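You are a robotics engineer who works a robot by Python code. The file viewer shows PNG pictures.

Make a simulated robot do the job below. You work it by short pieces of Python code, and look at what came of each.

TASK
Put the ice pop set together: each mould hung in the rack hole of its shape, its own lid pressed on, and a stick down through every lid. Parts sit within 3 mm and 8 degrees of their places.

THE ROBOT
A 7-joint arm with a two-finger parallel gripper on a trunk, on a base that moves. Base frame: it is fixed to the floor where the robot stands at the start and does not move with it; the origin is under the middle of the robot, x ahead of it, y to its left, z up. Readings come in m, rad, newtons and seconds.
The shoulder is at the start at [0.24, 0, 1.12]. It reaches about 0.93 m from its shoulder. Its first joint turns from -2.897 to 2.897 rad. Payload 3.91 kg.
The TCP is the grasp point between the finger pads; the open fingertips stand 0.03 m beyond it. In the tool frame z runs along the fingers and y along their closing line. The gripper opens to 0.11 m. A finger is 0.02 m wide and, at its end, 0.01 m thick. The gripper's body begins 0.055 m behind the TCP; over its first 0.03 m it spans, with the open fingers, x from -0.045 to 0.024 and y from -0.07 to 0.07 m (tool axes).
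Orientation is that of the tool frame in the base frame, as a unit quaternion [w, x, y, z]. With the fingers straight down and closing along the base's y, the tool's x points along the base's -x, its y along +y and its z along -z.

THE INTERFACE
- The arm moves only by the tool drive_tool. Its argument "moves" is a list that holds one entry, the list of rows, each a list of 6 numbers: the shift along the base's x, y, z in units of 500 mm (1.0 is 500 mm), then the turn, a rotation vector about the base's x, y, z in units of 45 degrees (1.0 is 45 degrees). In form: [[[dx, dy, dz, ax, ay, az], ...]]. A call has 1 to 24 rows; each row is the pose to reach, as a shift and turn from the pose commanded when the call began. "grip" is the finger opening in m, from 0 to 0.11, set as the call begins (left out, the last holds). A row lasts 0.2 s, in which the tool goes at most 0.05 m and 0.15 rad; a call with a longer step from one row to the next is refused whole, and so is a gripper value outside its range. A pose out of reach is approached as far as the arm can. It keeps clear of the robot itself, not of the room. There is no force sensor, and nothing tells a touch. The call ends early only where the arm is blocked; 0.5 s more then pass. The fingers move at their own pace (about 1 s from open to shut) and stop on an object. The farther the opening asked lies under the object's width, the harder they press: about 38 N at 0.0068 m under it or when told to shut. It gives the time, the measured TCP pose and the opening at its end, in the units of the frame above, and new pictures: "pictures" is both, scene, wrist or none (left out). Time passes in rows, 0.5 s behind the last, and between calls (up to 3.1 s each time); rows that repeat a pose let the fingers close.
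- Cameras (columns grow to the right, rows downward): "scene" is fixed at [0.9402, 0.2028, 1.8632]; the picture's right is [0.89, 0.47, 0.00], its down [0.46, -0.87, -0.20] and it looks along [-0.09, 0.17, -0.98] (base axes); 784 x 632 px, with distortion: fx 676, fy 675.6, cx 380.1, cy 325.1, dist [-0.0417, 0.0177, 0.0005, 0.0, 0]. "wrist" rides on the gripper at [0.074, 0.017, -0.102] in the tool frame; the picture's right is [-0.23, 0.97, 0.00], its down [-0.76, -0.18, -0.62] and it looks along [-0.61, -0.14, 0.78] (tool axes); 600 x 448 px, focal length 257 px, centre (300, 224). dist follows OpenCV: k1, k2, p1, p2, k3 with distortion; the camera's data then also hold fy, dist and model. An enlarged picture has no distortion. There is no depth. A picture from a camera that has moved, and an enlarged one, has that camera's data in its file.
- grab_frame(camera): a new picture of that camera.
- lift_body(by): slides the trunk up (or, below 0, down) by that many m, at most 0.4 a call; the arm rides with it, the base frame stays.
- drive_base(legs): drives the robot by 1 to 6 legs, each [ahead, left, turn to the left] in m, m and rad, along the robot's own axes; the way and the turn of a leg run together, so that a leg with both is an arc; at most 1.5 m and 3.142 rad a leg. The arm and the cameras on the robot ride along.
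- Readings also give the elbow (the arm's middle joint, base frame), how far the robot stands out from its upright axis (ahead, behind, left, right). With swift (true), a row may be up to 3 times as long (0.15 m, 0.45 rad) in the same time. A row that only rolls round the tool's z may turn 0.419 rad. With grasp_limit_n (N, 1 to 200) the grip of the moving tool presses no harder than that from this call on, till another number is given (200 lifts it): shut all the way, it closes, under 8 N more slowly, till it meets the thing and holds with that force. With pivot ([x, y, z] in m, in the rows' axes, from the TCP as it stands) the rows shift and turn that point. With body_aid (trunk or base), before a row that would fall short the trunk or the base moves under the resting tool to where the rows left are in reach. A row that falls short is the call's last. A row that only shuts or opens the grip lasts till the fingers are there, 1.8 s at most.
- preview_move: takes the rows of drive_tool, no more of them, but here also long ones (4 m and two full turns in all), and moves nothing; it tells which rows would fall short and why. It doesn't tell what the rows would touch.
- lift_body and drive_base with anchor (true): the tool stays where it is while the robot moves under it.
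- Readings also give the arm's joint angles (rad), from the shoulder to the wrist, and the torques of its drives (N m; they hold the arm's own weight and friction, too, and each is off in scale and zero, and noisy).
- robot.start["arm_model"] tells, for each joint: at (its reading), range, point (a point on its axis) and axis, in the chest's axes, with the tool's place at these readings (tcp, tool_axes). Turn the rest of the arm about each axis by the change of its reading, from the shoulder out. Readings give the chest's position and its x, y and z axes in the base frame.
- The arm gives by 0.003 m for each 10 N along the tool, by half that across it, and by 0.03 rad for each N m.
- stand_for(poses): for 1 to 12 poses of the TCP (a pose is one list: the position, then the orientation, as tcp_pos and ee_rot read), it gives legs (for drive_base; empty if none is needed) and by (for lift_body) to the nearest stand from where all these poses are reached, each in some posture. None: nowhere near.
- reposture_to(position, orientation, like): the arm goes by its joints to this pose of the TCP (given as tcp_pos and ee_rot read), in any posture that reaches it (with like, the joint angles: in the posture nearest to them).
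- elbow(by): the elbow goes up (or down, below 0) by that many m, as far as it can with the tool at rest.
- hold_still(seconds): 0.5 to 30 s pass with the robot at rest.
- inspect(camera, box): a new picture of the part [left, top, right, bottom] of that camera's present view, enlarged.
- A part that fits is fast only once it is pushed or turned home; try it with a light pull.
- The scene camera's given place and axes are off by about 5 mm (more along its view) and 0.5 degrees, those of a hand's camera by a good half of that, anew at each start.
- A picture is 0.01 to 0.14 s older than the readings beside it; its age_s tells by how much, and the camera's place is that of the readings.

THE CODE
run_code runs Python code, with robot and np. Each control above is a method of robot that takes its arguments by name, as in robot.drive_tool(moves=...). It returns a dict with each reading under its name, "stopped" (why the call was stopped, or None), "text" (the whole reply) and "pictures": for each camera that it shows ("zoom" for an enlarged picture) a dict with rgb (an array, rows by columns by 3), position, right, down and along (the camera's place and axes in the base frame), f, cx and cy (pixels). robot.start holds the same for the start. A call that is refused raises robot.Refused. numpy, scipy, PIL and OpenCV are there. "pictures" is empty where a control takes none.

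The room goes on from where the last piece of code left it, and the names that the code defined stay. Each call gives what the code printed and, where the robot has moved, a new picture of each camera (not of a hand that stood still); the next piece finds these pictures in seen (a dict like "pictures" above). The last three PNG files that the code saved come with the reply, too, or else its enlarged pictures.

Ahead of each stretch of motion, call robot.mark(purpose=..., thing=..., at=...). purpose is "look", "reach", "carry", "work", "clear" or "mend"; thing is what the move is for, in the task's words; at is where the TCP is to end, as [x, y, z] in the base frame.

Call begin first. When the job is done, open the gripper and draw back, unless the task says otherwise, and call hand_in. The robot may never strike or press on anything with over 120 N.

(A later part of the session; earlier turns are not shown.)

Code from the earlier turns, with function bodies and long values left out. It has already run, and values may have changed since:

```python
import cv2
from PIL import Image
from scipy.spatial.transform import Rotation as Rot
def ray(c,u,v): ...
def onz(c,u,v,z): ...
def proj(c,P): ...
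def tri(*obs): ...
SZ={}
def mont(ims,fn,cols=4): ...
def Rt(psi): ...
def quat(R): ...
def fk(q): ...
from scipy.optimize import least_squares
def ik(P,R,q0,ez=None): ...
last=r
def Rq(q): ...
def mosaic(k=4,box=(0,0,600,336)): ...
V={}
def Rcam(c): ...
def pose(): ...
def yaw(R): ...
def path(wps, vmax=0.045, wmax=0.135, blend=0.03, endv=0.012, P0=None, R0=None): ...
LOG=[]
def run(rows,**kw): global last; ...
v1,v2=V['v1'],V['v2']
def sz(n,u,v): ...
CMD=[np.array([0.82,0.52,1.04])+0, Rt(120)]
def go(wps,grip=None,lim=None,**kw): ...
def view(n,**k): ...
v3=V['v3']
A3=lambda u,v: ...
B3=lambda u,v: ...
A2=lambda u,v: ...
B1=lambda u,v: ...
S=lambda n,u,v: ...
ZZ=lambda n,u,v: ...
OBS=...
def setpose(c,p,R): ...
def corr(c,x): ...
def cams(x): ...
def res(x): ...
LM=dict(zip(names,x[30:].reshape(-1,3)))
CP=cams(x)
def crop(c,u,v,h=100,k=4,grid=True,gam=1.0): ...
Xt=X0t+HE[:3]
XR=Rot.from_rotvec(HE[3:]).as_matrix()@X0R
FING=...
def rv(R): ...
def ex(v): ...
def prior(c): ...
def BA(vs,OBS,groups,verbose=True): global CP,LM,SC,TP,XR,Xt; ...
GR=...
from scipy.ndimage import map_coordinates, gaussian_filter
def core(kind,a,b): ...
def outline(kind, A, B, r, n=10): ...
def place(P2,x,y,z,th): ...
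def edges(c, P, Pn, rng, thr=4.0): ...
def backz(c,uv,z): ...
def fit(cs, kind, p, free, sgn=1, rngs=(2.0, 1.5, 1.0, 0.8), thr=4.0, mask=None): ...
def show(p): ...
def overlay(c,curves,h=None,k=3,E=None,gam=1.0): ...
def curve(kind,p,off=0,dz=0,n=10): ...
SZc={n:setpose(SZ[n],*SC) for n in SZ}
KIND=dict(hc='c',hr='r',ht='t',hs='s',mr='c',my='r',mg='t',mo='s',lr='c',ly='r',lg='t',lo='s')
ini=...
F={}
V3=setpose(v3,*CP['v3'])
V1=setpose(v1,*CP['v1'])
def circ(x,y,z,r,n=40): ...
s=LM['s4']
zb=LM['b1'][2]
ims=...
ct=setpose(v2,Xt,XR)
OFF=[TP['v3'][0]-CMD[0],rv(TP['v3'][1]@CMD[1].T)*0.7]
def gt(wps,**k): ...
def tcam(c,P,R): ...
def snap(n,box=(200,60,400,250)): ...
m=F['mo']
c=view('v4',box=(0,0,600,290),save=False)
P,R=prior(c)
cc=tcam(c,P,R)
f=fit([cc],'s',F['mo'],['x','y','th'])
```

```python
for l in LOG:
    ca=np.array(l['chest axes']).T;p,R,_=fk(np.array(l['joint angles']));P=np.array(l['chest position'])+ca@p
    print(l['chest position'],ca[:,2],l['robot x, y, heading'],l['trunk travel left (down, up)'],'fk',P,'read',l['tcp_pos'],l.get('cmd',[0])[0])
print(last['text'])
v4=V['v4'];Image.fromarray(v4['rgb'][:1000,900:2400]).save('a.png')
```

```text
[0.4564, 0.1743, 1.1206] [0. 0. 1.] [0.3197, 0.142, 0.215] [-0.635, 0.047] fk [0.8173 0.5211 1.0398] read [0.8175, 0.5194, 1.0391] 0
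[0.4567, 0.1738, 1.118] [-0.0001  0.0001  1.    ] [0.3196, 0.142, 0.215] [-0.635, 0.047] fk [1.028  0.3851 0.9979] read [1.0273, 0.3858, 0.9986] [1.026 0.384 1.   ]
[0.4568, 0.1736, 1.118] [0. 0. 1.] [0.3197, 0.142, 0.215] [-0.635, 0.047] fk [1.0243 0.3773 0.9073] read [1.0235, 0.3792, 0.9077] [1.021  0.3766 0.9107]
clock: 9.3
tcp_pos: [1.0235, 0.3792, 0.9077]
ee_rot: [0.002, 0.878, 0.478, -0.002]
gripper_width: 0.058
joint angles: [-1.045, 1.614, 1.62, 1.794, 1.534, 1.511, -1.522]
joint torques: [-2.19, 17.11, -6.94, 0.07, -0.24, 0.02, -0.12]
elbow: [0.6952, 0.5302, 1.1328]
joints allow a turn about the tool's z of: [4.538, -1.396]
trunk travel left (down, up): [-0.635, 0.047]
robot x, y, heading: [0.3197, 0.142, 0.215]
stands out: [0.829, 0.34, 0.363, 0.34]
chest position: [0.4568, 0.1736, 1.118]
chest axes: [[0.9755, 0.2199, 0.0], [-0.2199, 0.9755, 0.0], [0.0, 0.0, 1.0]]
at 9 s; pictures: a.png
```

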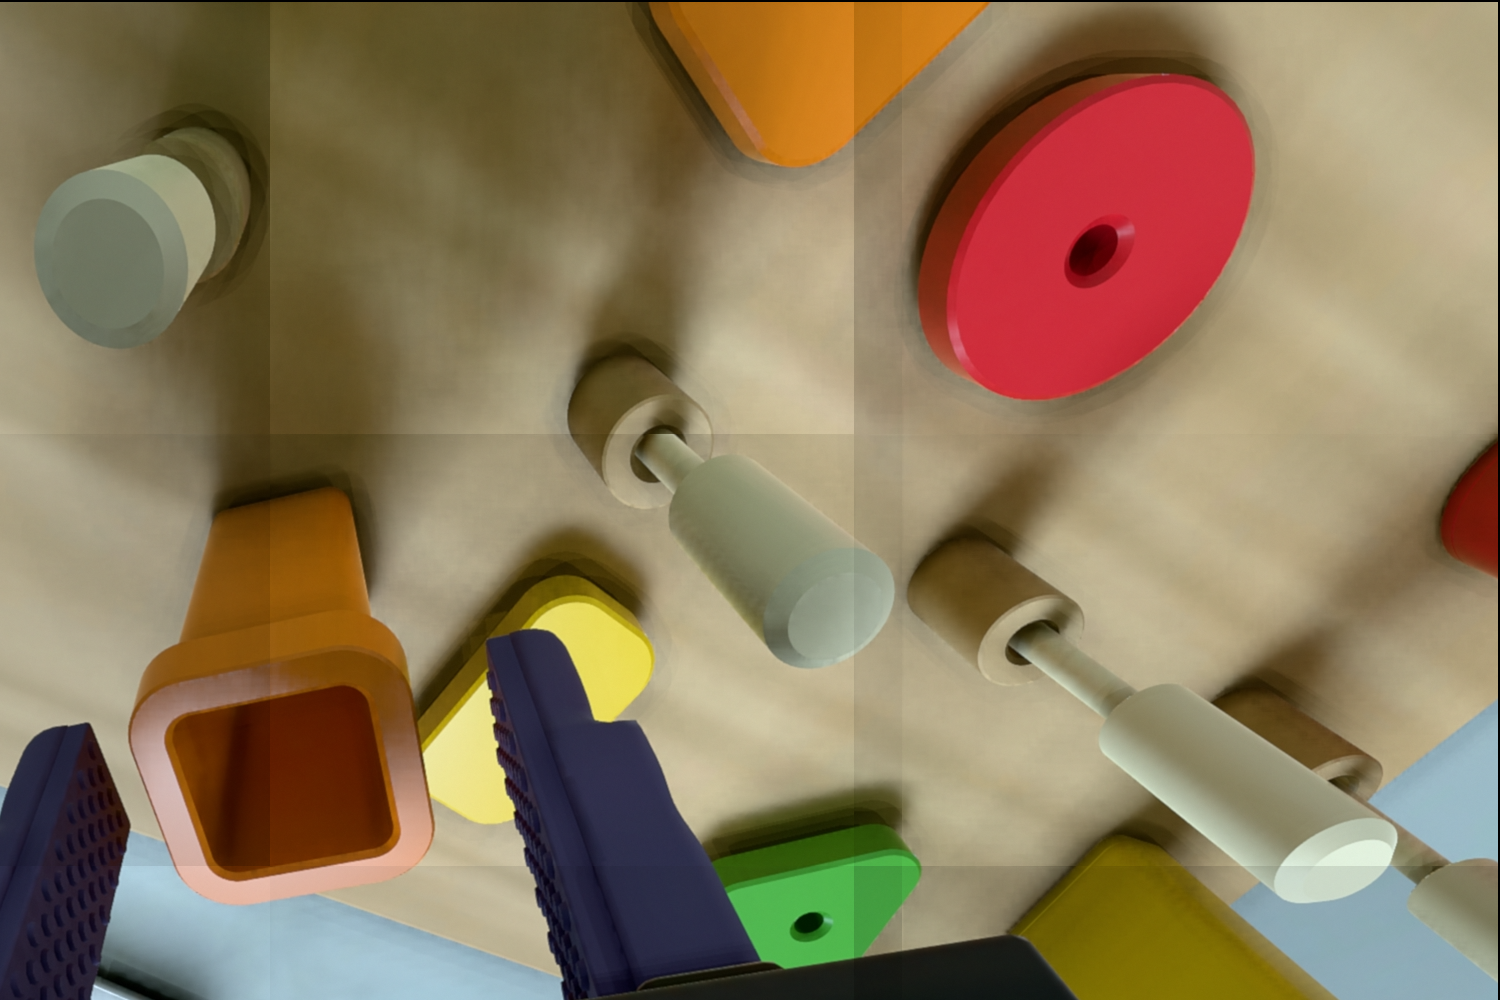

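```python
A4=lambda u,v:('v4',v4,u+900,v)
f=fit([cc],'s',F['mo'],['x','y','th','z']);uv=proj(cc,[f['x'],f['y'],f['z']])[0]
for n,o in dict(lr=A4(1099,251),s1=A4(107,263),s2=A4(835,616),s3=A4(1346,867),lg=A4(811,923),mo=('v4',v4,*uv)).items():OBS[n].append(o)
# refined centres from the outline fits
f3=fit([V3],'s',F['mo'],['x','y','th','z']);OBS['mo'][1]=('v3',v3,*proj(V3,[f3['x'],f3['y'],f3['z']])[0])
for n in['mo','lo','lr','ly','lg']: OBS[n][0]=('S',SZ[n],*proj(SZc[n],[F[n][k] for k in'xyz'])[0])
FING+=[(0.058,1,1,1386,639),(0.058,1,-1,991,723),(0.058,-1,-1,1031,826)]
vs=['v1','v2','v3','v4'];BA(vs,OBS,GR)
for n in vs[1:]: print(n,(TP[n][0]-V[n]['cmd'][0])*1000,np.degrees(rv(TP[n][1]@V[n]['cmd'][1].T)))
P,R=TP['v4'];print(R.T@(LM['mo']-P)*1000,Xt)
```

```text
cost 30.79406006735622 2.320210071992885 93
[ 0.6  1.8 -6.4 -6.1  5.8 -4.9  2.1  1.6 -4.7  4.6  0.8 -4.5 -0.4  0.6] 
 [2.5 3.  2.3 3.  2.5 1.6 0.5 0.3 0.6 1.5 1.9 1.3 0.1 0.2]
[[ 0.  -0.4  0.2 -1.1  0.2  1. ]
 [-0.   0.5  1.1 -0.1 -0.2 -0.1]
 [-0.2  0.5 -0.3  0.3 -0.1  0.1]
 [ 0.2 -0.8 -0.5 -0.6  0.1 -0.9]]
lo [1.1415 0.3877 0.8248]
lr [1.1524 0.3269 0.8248]
ly [1.0385 0.3244 0.8247]
lg [1.0512 0.2313 0.8246]
s1 [1.0592 0.4352 0.9065]
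s2 [1.0884 0.3574 0.9066]
s3 [1.1182 0.2771 0.9066]
s4 [1.1434 0.2017 0.9065]
mo [1.0226 0.3782 0.891 ]
hc [0.804  0.5428 0.8826]
hr [0.8198 0.4695 0.8826]
b1 [0.9188 0.4337 0.8043]
b2 [1.1613 0.5254 0.8043]
rpp [0.8399 0.5988 0.804 ]
rpm [0.9078 0.2887 0.8039]
rmm [0.8159 0.2679 0.804 ]
rmp [0.7484 0.5789 0.804 ]
tmp [0.7593 0.5719 0.8827]
tpp [0.8331 0.5878 0.8827]
tmm [0.823  0.2787 0.8826]
tpm [0.8969 0.2944 0.8827]
v2 [-2.4631 -0.3833 -0.2074] [-0.1139  0.1078 -0.0745]
v3 [ 1.4451  1.7449 -1.2545] [-0.2331  0.0289  0.1239]
v4 [ 3.0799  1.2715 -2.7019] [-0.4882  0.1372  0.0986]
[-0.401  -1.5107 17.0686] [ 0.0761  0.0186 -0.1065]
at 9 s; pictures: none, as the robot has not moved
```

```python
def refit():
    global SZc
    SZc={n:setpose(SZ[n],*SC) for n in SZ}
    for n in KIND:
        z={'h':LM['hc'][2],'m':LM['mo'][2],'l':LM['lo'][2]}[n[0]];kd=KIND[n];p=dict(F[n])
        e=np.nanmean(F[n]['E'][0],0);p0=backz(SZc[n],e[None],z)[0];p.update(x=p0[0],y=p0[1],z=z)
        fr=['x','y','A']+([] if kd=='c' else['th','r'])+(['B'] if kd=='r' else[])
        F[n]=fit([SZc[n]],kd,p,fr,sgn=-1 if n[0]=='h' else 1,rngs=(1.5,1,0.8),thr=3);print(n,show(F[n]))
refit()
OFF=[TP['v4'][0]-CMD[0],rv(TP['v4'][1]@CMD[1].T)*0.8]
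tgt=LM['mo']+[0,0,0.020]
gt([(tgt,Rt(F['mo']['th']))],grip=0.0,lim=25)
c=snap('g1');P,R=prior(c);cc=tcam(c,np.zeros(3),Rt(0))
p=dict(F['mo'],x=0,y=0,z=-0.02,th=0)
f=fit([cc],'s',p,['x','y','th','A']);print(show(f))
mont([overlay(cc,[curve('s',f),curve('s',f,0.0003,-0.012),curve('s',f,-0.0036,-0.084)],h=300)],'a.png',1)
```

```text
hc x=803.83 y=542.45 z=882.63 th=0.00 A=19.08 B=19.50 r=8.00 med=0.12 n=80.00
hr x=819.44 y=469.18 z=882.63 th=102.35 A=24.08 B=12.26 r=7.29 med=0.07 n=80.00
ht x=835.35 y=396.03 z=882.63 th=12.24 A=15.86 B=16.30 r=7.16 med=0.05 n=59.00
hs x=851.07 y=322.85 z=882.63 th=12.14 A=17.23 B=19.00 r=7.29 med=0.09 n=80.00
mr x=1204.47 y=216.07 z=890.97 th=0.00 A=21.53 B=21.20 r=8.00 med=0.10 n=80.00
my x=1100.76 y=171.43 z=890.97 th=26.67 A=26.53 B=14.46 r=9.26 med=0.07 n=79.00
mg x=1130.19 y=457.30 z=890.97 th=30.36 A=18.24 B=18.00 r=9.27 med=0.04 n=60.00
mo x=1022.67 y=378.11 z=890.97 th=57.03 A=19.71 B=20.80 r=9.73 med=0.09 n=80.00
lr x=1152.50 y=327.15 z=824.76 th=0.00 A=20.76 B=21.00 r=8.00 med=0.03 n=77.00
ly x=1038.32 y=324.46 z=824.76 th=10.57 A=26.33 B=13.75 r=8.53 med=0.05 n=80.00
lg x=1050.91 y=231.14 z=824.76 th=121.54 A=17.61 B=18.00 r=8.35 med=0.06 n=60.00
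lo x=1141.69 y=387.93 z=824.76 th=1.14 A=18.78 B=20.30 r=8.75 med=0.03 n=79.00
t 10.4 rows 1 P [1.0212 0.3787 0.9117] yaw 57.13 tilt [0.08 0.57] w 0.0381 stop None q [-1.05  1.62  1.62  1.81  1.54  1.52 -1.53]
   read-cmd mm [ 1.7  1.7 -2. ] deg [0.18 0.03 0.18]
x=0.95 y=0.00 z=-20.00 th=0.01 A=19.19 B=20.80 r=9.73 med=0.10 n=76.00
at 10 s; pictures: scene, wrist, a.png
```

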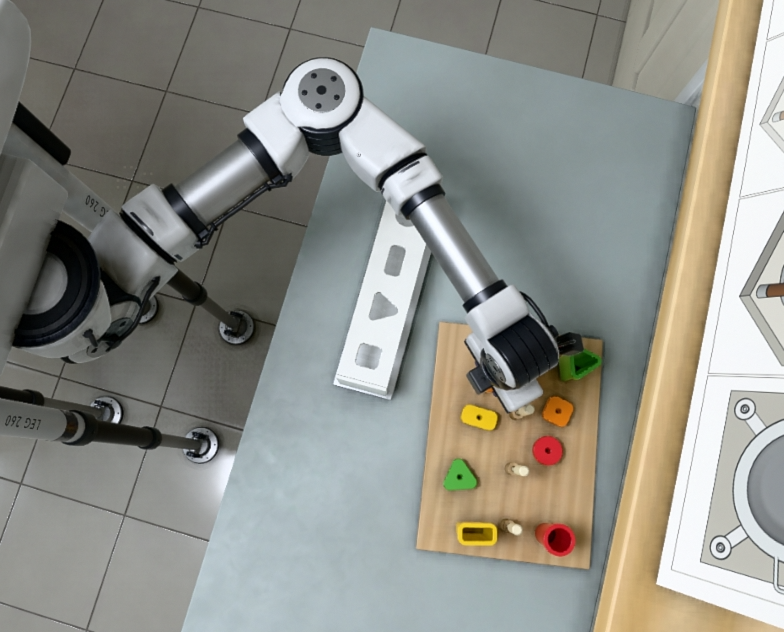

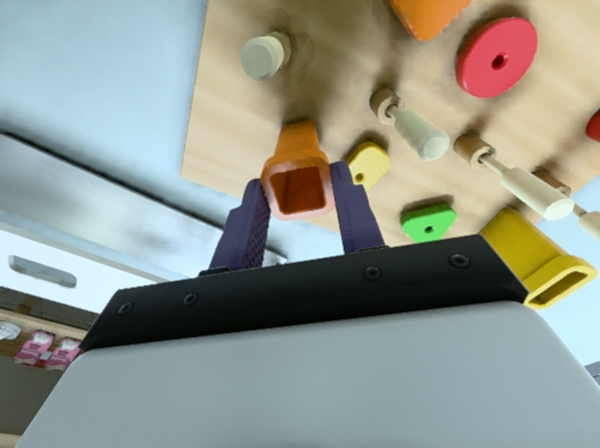

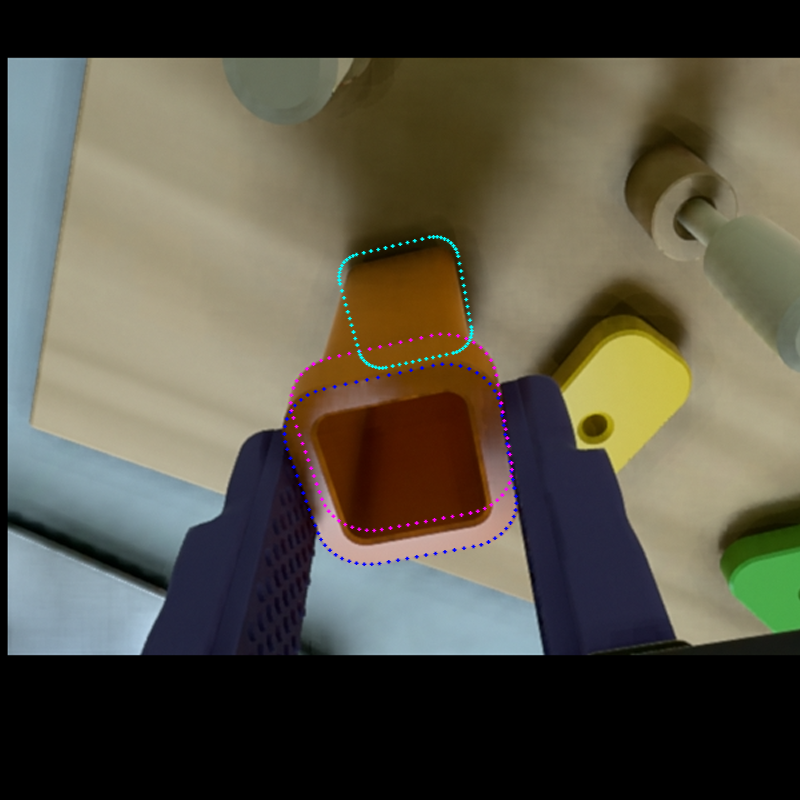

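```python
RA=12.2
h=F['hs'];m=F['mo']
robot.mark(purpose='carry',thing='orange square mould',at=[h['x'],h['y'],0.914])
OFF=[np.array([0.0,0.001,-0.0015]),np.zeros(3)]
p0=CMD[0]+OFF[0]
gt([([p0[0],p0[1],0.97],None),([0.96,0.357,1.008],Rt(75)),([h['x']+0.01,h['y'],1.008],Rt(RA+90)),([h['x'],h['y'],0.998],None)],blend=0.02)
c=view('v5',box=(146,0,440,260),save=False);P,R=prior(c);print(P,yaw(R),(P-CMD[0])*1000,np.degrees(rv(R@CMD[1].T)))
cc=tcam(c,P,R)
mont([overlay(cc,[curve(KIND[n],F[n],0,-0.001) for n in['hs','ht']],h=400,k=0.7,gam=2)],'a.png',1)
```

```text
t 12.9 rows 10 P [0.8529 0.3252 0.9999] yaw 102.18 tilt [-0.09  0.07] w 0.0376 stop None q [-1.41  1.79  1.38  2.37  1.28  1.54 -2.54]
   read-cmd mm [1.8 3.4 0.4] deg [ 0.07  0.09 -0.02]
[0.8522 0.3244 0.9993] 102.21896923723793 [ 1.1138  2.5563 -0.1587] [0.0137 0.0393 0.019 ]
at 13 s; pictures: scene, wrist, a.png
```

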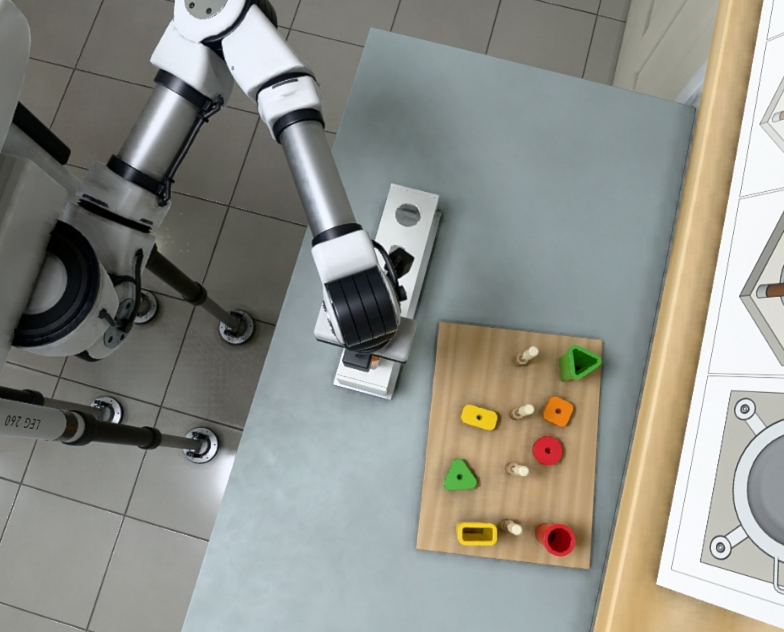

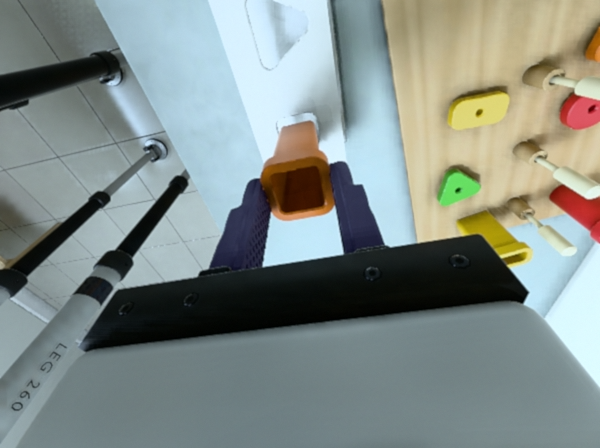

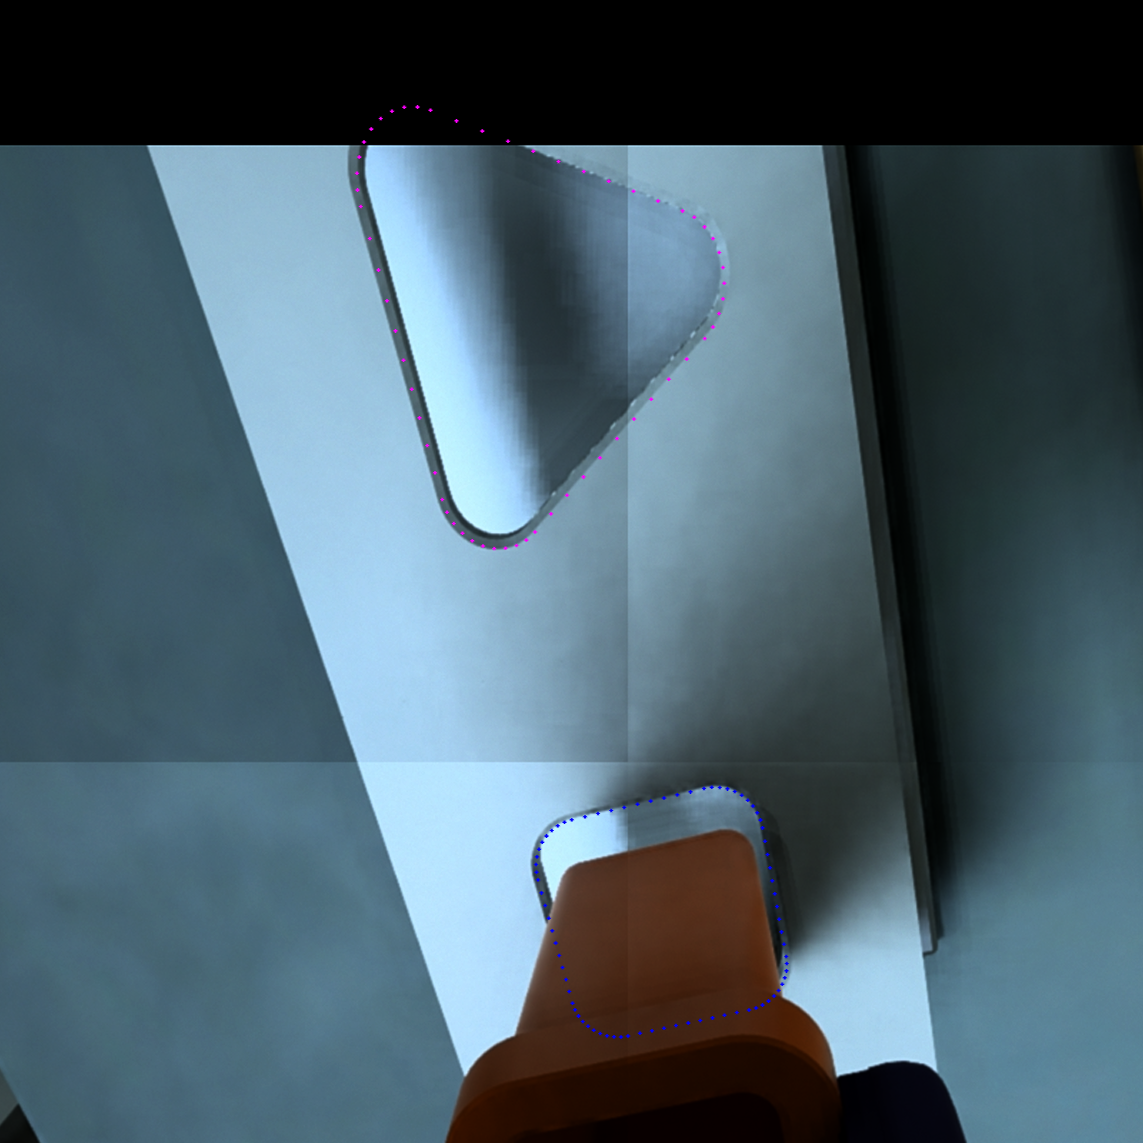

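```python
ch=tcam(c,np.zeros(3),Rt(0))
f=fit([ch],'s',dict(F['mo'],x=0.001,y=0,z=-0.02,th=0),['x','y','th','A'],thr=2.5);print(show(f))
f2=fit([ch],'s',dict(f,A=0.0135,r=0.004),['x','y','th','A','r'],sgn=-1,thr=2.5);print(show(f2))
f3=fit([SZc['mo']],'s',dict(F['mo'],A=0.0135,r=0.004),['x','y','th','A','r'],sgn=-1,thr=2.5);print(show(f3))
b=dict(f,A=0.016,r=0.006)
mont([overlay(ch,[curve('s',f),curve('s',b,0,-0.084),curve('s',b,0,-0.04),curve('s',f2)],h=240,k=0.8,gam=0.8)],'a.png',1)
```

```text
x=0.96 y=0.08 z=-20.00 th=-0.83 A=19.26 B=20.80 r=9.73 med=0.18 n=80.00
x=0.64 y=0.14 z=-20.00 th=-0.46 A=14.40 B=20.80 r=4.29 med=0.09 n=79.00
x=1022.74 y=378.23 z=890.97 th=56.95 A=14.77 B=20.80 r=4.76 med=0.03 n=79.00
at 13 s; pictures: a.png
```

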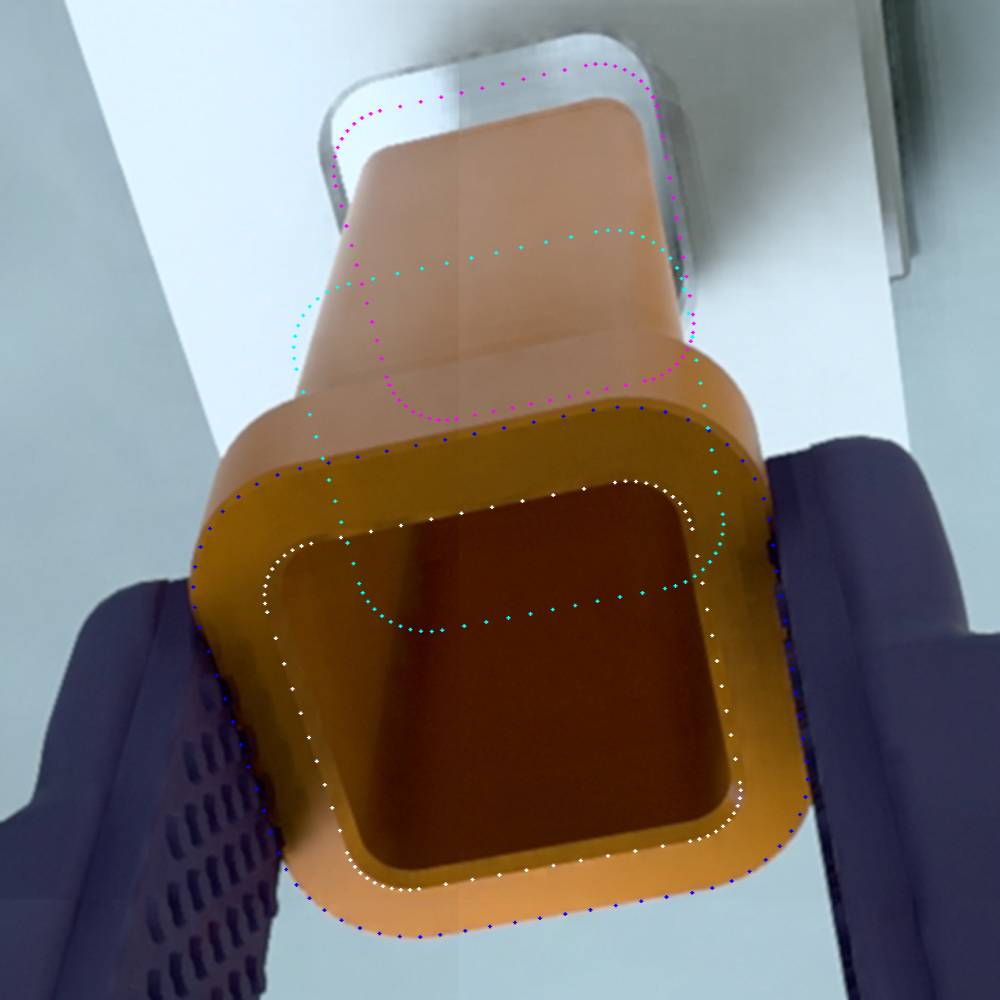

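```python
FI={'mo':f3}
for vn in['v3','v4']:
    cv=setpose(V[vn],*CP[vn])
    for n in['mo','lr','ly','lg','lo']:
        try:
            q=fit([cv],KIND[n],F[n],['x','y','A'],rngs=(1.2,1,0.8),thr=3);print(vn,n,show(q),'dA %.2f'%((q['A']-F[n]['A'])*1000))
        except Exception as e:print(vn,n,'-')
    q=fit([cv],'s',f3,['x','y','A'],sgn=-1,rngs=(1.2,1,0.8),thr=3);print(vn,'inner',show(q))
cv=setpose(V['v4'],*CP['v4'])
mont([overlay(cv,[curve('s',F['mo']),curve('s',f3)]),overlay(cv,[curve('c',F['lr'])]),overlay(SZc['mo'],[curve('s',F['mo']),curve('s',f3)]),overlay(setpose(v3,*CP['v3']),[curve('s',F['mo']),curve('s',f3)])],'a.png',2)
```

```text
v3 mo x=1022.58 y=378.30 z=890.97 th=57.03 A=19.37 B=20.80 r=9.73 med=0.06 n=80.00 dA -0.34
v3 lr x=1152.52 y=326.71 z=824.76 th=0.00 A=21.04 B=21.00 r=8.00 med=0.09 n=77.00 dA 0.29
v3 ly x=1038.84 y=324.04 z=824.76 th=10.57 A=25.85 B=13.75 r=8.53 med=0.12 n=73.00 dA -0.48
v3 lg x=1050.91 y=230.75 z=824.76 th=121.54 A=17.63 B=18.00 r=8.35 med=0.12 n=21.00 dA 0.02
v3 lo x=1141.88 y=387.56 z=824.76 th=1.14 A=19.06 B=20.30 r=8.75 med=0.09 n=47.00 dA 0.29
v3 inner x=1022.56 y=378.26 z=890.97 th=56.95 A=14.71 B=20.80 r=4.76 med=0.03 n=80.00
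v4 mo x=1022.52 y=378.26 z=890.97 th=57.03 A=19.35 B=20.80 r=9.73 med=0.08 n=79.00 dA -0.36
v4 lr x=1152.30 y=326.81 z=824.76 th=0.00 A=20.83 B=21.00 r=8.00 med=0.05 n=75.00 dA 0.07
v4 ly x=1038.34 y=324.48 z=824.76 th=10.57 A=26.00 B=13.75 r=8.53 med=0.11 n=67.00 dA -0.33
v4 lg x=1051.30 y=230.95 z=824.76 th=121.54 A=17.24 B=18.00 r=8.35 med=0.06 n=33.00 dA -0.38
v4 lo x=1141.65 y=387.28 z=824.76 th=1.14 A=18.89 B=20.30 r=8.75 med=0.06 n=31.00 dA 0.12
v4 inner x=1022.55 y=378.29 z=890.97 th=56.95 A=14.72 B=20.80 r=4.76 med=0.03 n=78.00
at 13 s; pictures: a.png
```

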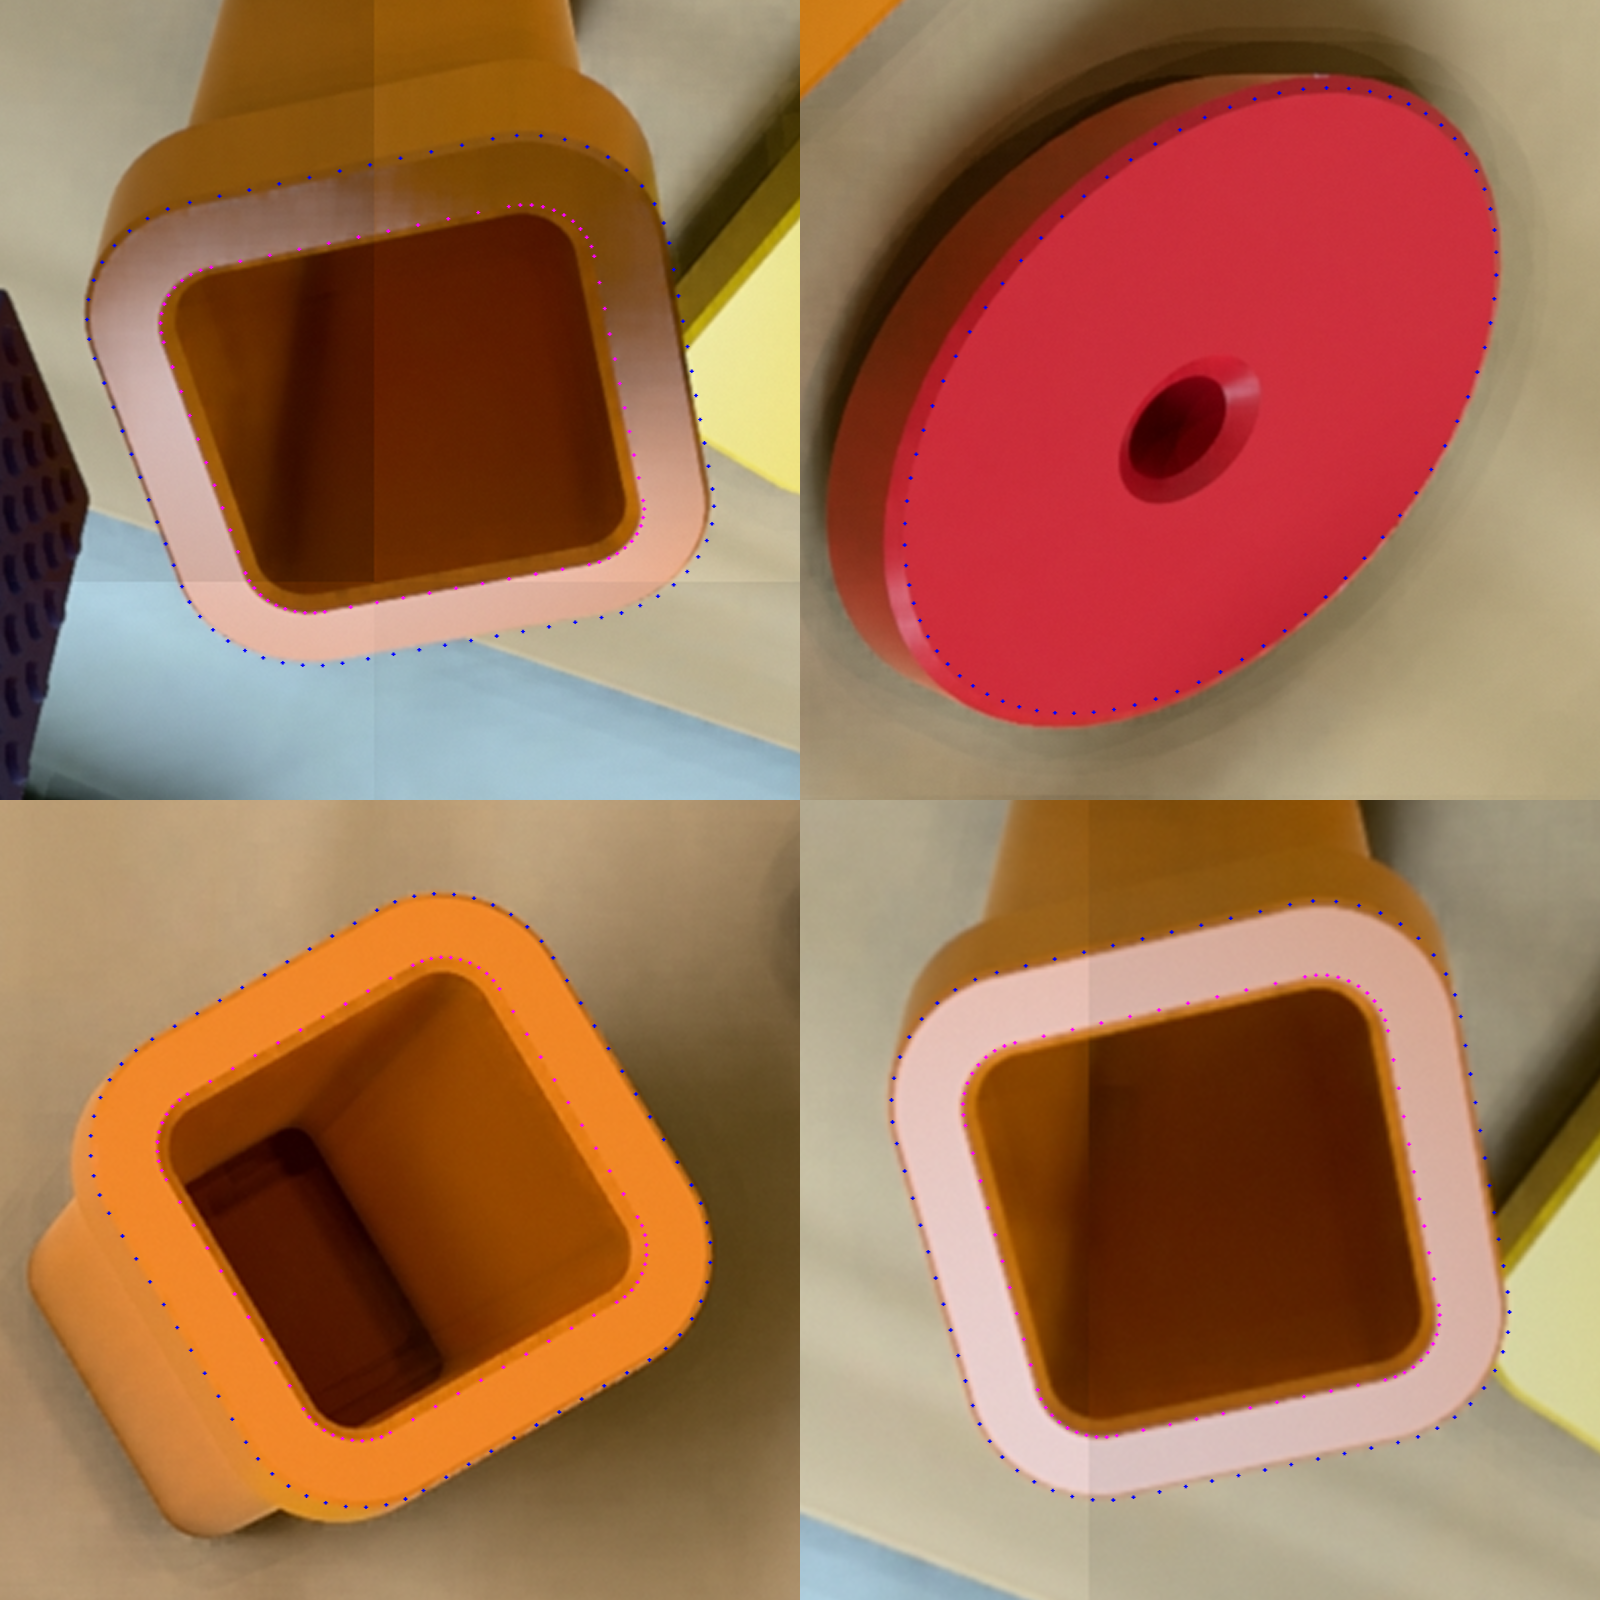

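```python
def setoff(P,R=None,k=0.5):
    global OFF
    OFF=[P-CMD[0],np.zeros(3) if R is None else rv(R@CMD[1].T)*k]
setoff(P,R)
Rr=Rt(RA+90);t=np.array([h['x'],h['y'],0])-Rr@[0.0005,0,0]
gt([([t[0],t[1],0.992],Rr),([t[0],t[1],0.9152],None)],blend=0.003,vmax=0.025,endv=0.006)
c=view('v6',box=(146,0,440,260),save=False);P,R=prior(c);print(P,yaw(R))
cc=tcam(c,P,R);ch=tcam(c,np.zeros(3),Rt(0))
f=fit([ch],'s',dict(F['mo'],x=0.001,y=0,z=-0.0208,th=0),['x','y','th','A'],thr=2.5);print(show(f))
mont([overlay(cc,[curve(KIND[n],F[n],0,-0.001) for n in['hs','ht']],h=450,k=0.7,gam=1.3)],'a.png',1)
```

```text
t 14.3 rows 6 P [0.8516 0.3233 0.9149] yaw 102.18 tilt [-0.09  0.07] w 0.0376 stop None q [-1.38  1.7   1.62  2.41  1.52  1.45 -2.58]
   read-cmd mm [ 1.5  3.5 -0.5] deg [ 0.08  0.11 -0.01]
[0.8517 0.323  0.9157] 102.16164057167862
x=0.39 y=0.19 z=-20.80 th=-0.11 A=19.31 B=20.80 r=9.73 med=0.10 n=79.00
at 14 s; pictures: scene, wrist, a.png
```

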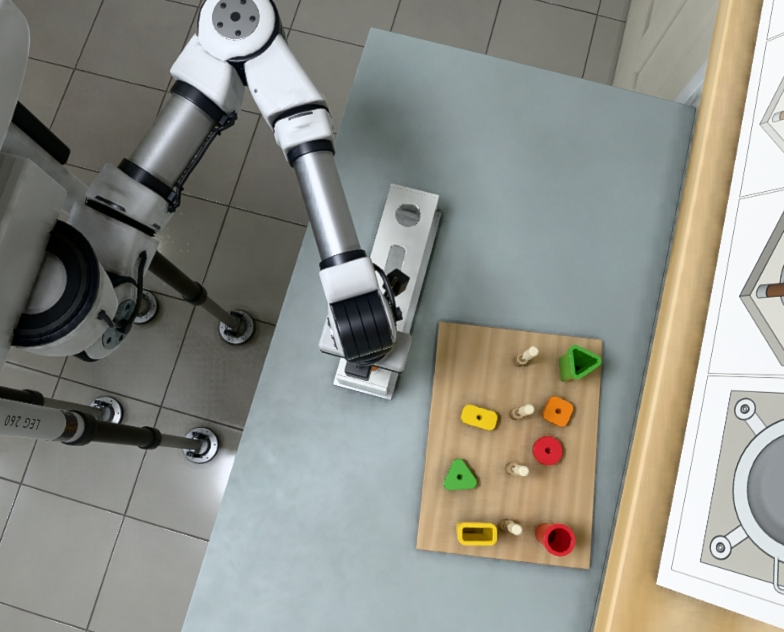

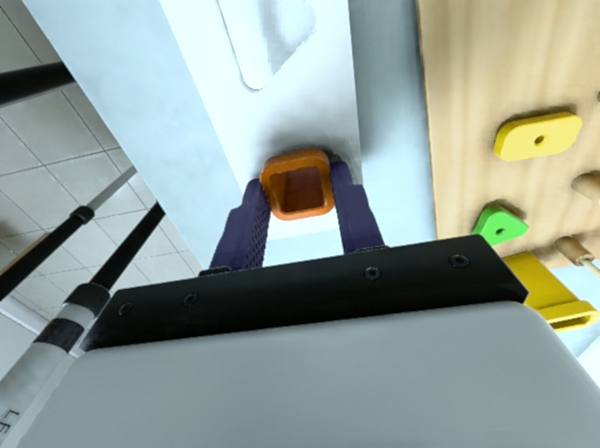

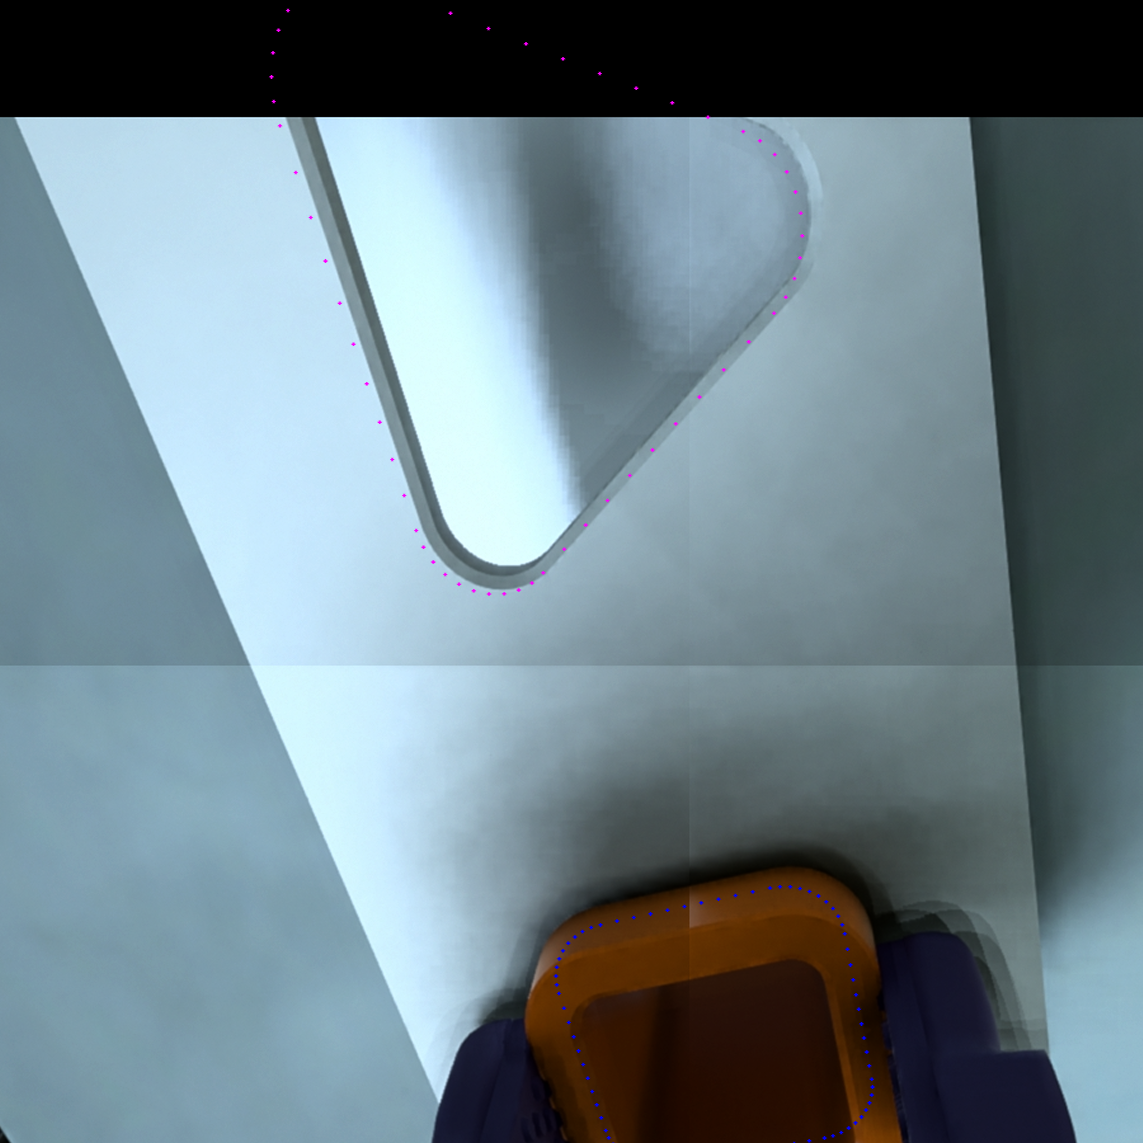

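```python
def go(wps,grip=None,lim=None,wait=0,**kw):
    k={}
    if grip is not None:k['grip']=grip
    if lim is not None:k['grasp_limit_n']=lim
    rows=path(wps,P0=CMD[0],R0=CMD[1],**kw) if wps else np.zeros((0,6))
    rows=np.r_[np.zeros((wait,6)),rows]
    r=run(rows,**k)
    CMD[0]=CMD[0]+rows[-1,:3]*0.5;CMD[1]=Rot.from_rotvec(rows[-1,3:]*np.pi/4).as_matrix()@CMD[1]
    P,R=pose();print('   read-cmd mm',((P-CMD[0])*1000).round(1),'deg',np.degrees(Rot.from_matrix(R@CMD[1].T).as_rotvec()).round(2))
    LOG[-1]['cmd']=(CMD[0].copy(),CMD[1].copy())
    return r
def here(): return CMD[0]+OFF[0]
# inner openings of all moulds (top edge of the chamfer), from the scene pictures
for n in['mr','my','mg']:
    kd=KIND[n];p=dict(F[n]);p['A']-=0.005;p['B']-=0.005;p['r']=0.0045
    FI[n]=fit([SZc[n]],kd,p,['x','y','A']+([] if kd=='c' else['th','r'])+(['B'] if kd=='r' else[]),sgn=-1,rngs=(1.5,1,0.8),thr=2.5);print(n,show(FI[n]))
robot.mark(purpose='clear',thing='orange square mould',at=list(here()))
go([],grip=0.064,wait=1)
m=F['mg'];Rg=Rt(m['th']+90);t=np.array([m['x'],m['y'],0.911])+Rg@[0,0.0045,0]
robot.mark(purpose='reach',thing='green triangular mould',at=list(t))
p0=here();OFF=[np.array([0.002,0.002,-0.002]),np.zeros(3)]
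gt([([p0[0],p0[1],0.955],None),([0.97,0.39,0.975],None),([t[0],t[1],0.97],Rg),(t,None)],blend=0.02,endv=0.008)
c=view('v7',box=(146,0,440,260),save=False);P,R=prior(c);print(P,yaw(R),(P-t)*1000)
cc=tcam(c,P,R);f=fit([cc],'t',FI['mg'],['x','y','th','A'],sgn=-1,rngs=(2.5,1.5,1,0.8),thr=2.5);print(show(f))
f2=fit([cc],'t',dict(f,A=f['A']+0.0046,r=0.009),['x','y','th','A','r'],rngs=(1.5,1,0.8),thr=2.5);print(show(f2))
print('in tool',R.T@(np.array([f[k] for k in 'xyz'])-P)*1000)
mont([overlay(cc,[curve('t',f),curve('t',f2)],h=330)],'a.png',1)
```

```text
mr x=1204.40 y=216.23 z=890.97 th=0.00 A=16.76 B=16.20 r=4.50 med=0.02 n=79.00
my x=1100.00 y=171.28 z=890.97 th=26.49 A=21.19 B=9.76 r=4.84 med=0.03 n=80.00
mg x=1130.25 y=457.45 z=890.97 th=30.34 A=13.27 B=13.00 r=4.32 med=0.03 n=60.00
t 15.1 rows 1 P [0.8509 0.3238 0.9154] yaw 102.18 tilt [ 0.2  -0.31] w 0.064 stop None q [-1.39  1.7   1.62  2.41  1.52  1.44 -2.58]
   read-cmd mm [0.8 4.  0. ] deg [-0.3  -0.18 -0.01]
t 18.1 rows 12 P [1.1322 0.4606 0.9125] yaw 120.41 tilt [-0.16 -0.04] w 0.064 stop None q [-0.8   1.64  1.67  1.2   1.47  1.5  -2.26]
   read-cmd mm [ 0.1  3.  -0.5] deg [-0.04  0.16  0.06]
[1.1317 0.46   0.9123] 120.35894460517024 [-2.3494  0.4386  1.3379]
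x=1130.94 y=458.00 z=890.97 th=30.43 A=13.24 B=13.00 r=4.32 med=0.05 n=56.00
x=1130.82 y=457.94 z=890.97 th=30.42 A=17.83 B=13.00 r=8.97 med=0.08 n=59.00
in tool [-1.3614 -1.6651 21.367 ]
at 18 s; pictures: scene, wrist, a.png
```

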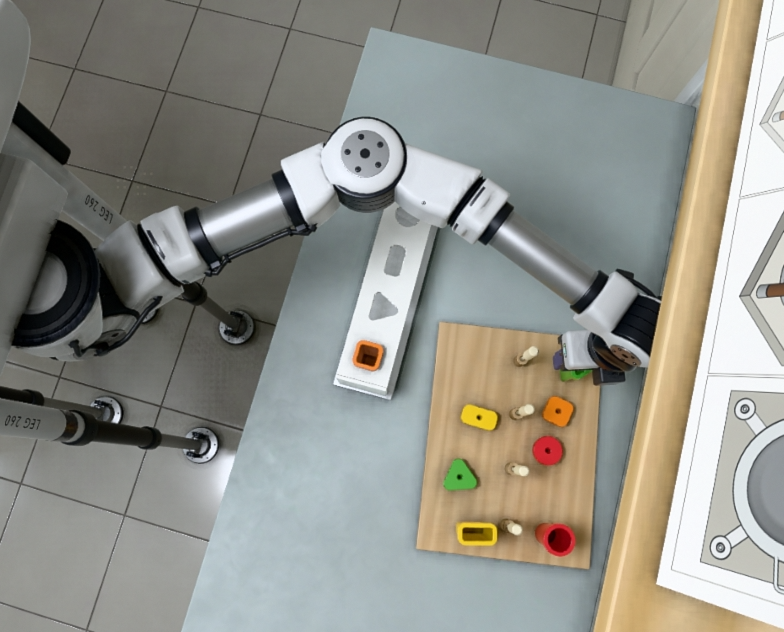

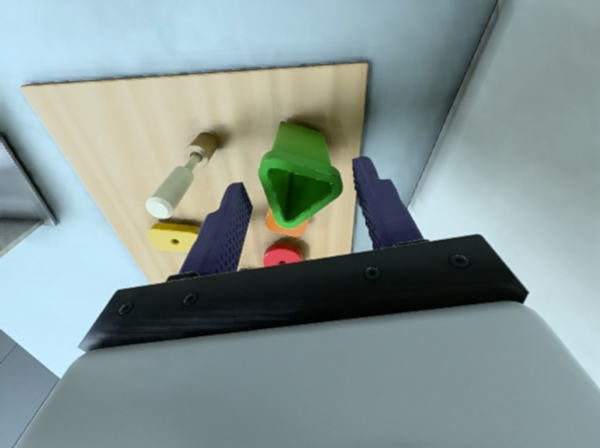

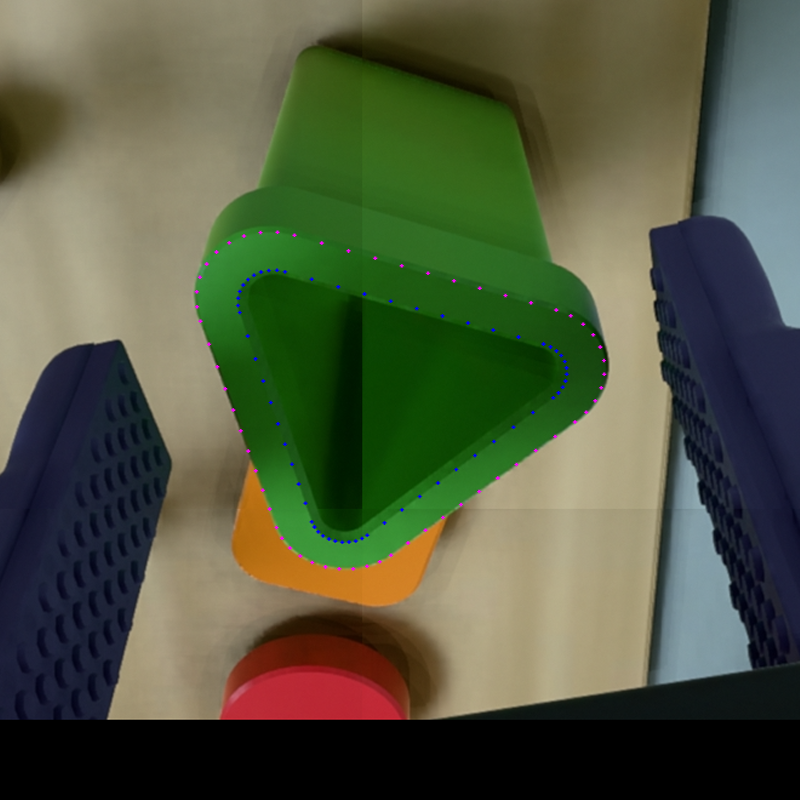

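```python
def held(n,kd,p,sgn=1,free=('x','y','th','A'),thr=2.5,rngs=(2,1.5,1,0.8),show_=True,extra=None):
    c=V[n];ch=tcam(c,np.zeros(3),Rt(0));fr=[k for k in free if not(kd=='c' and k=='th')]
    f=fit([ch],kd,p,fr,sgn=sgn,thr=thr,rngs=rngs);print('held',show(f))
    return f,ch
setoff(P,R)
t=np.array([f['x'],f['y'],f['z']+0.0205])+Rg@[0,0.0045,0]
gt([(t,Rt(f['th']+90))],grip=0.0,lim=25)
c=view('g2',box=(146,60,440,260),save=False)
f,ch=held('g2','t',dict(FI['mg'],x=0,y=0.0045,z=-0.0205,th=-90),sgn=-1)
mont([overlay(ch,[curve('t',f),curve('t',f,0.0046)],h=330)],'a.png',1)
zz=robot.inspect(camera='scene',box=[520,200,784,460])['pictures']['zoom'];Image.fromarray(zz['rgb']).save('b.png')
```

```text
t 19.1 rows 1 P [1.1354 0.4605 0.9111] yaw 120.25 tilt [-0.16 -0.04] w 0.0443 stop None q [-0.79  1.63  1.67  1.18  1.47  1.5  -2.26]
   read-cmd mm [ 0.2  2.7 -1. ] deg [-0.05  0.21 -0.17]
held x=-0.28 y=4.77 z=-20.50 th=-89.99 A=13.25 B=13.00 r=4.32 med=0.04 n=58.00
at 19 s; pictures: scene, wrist, a.png, b.png
```

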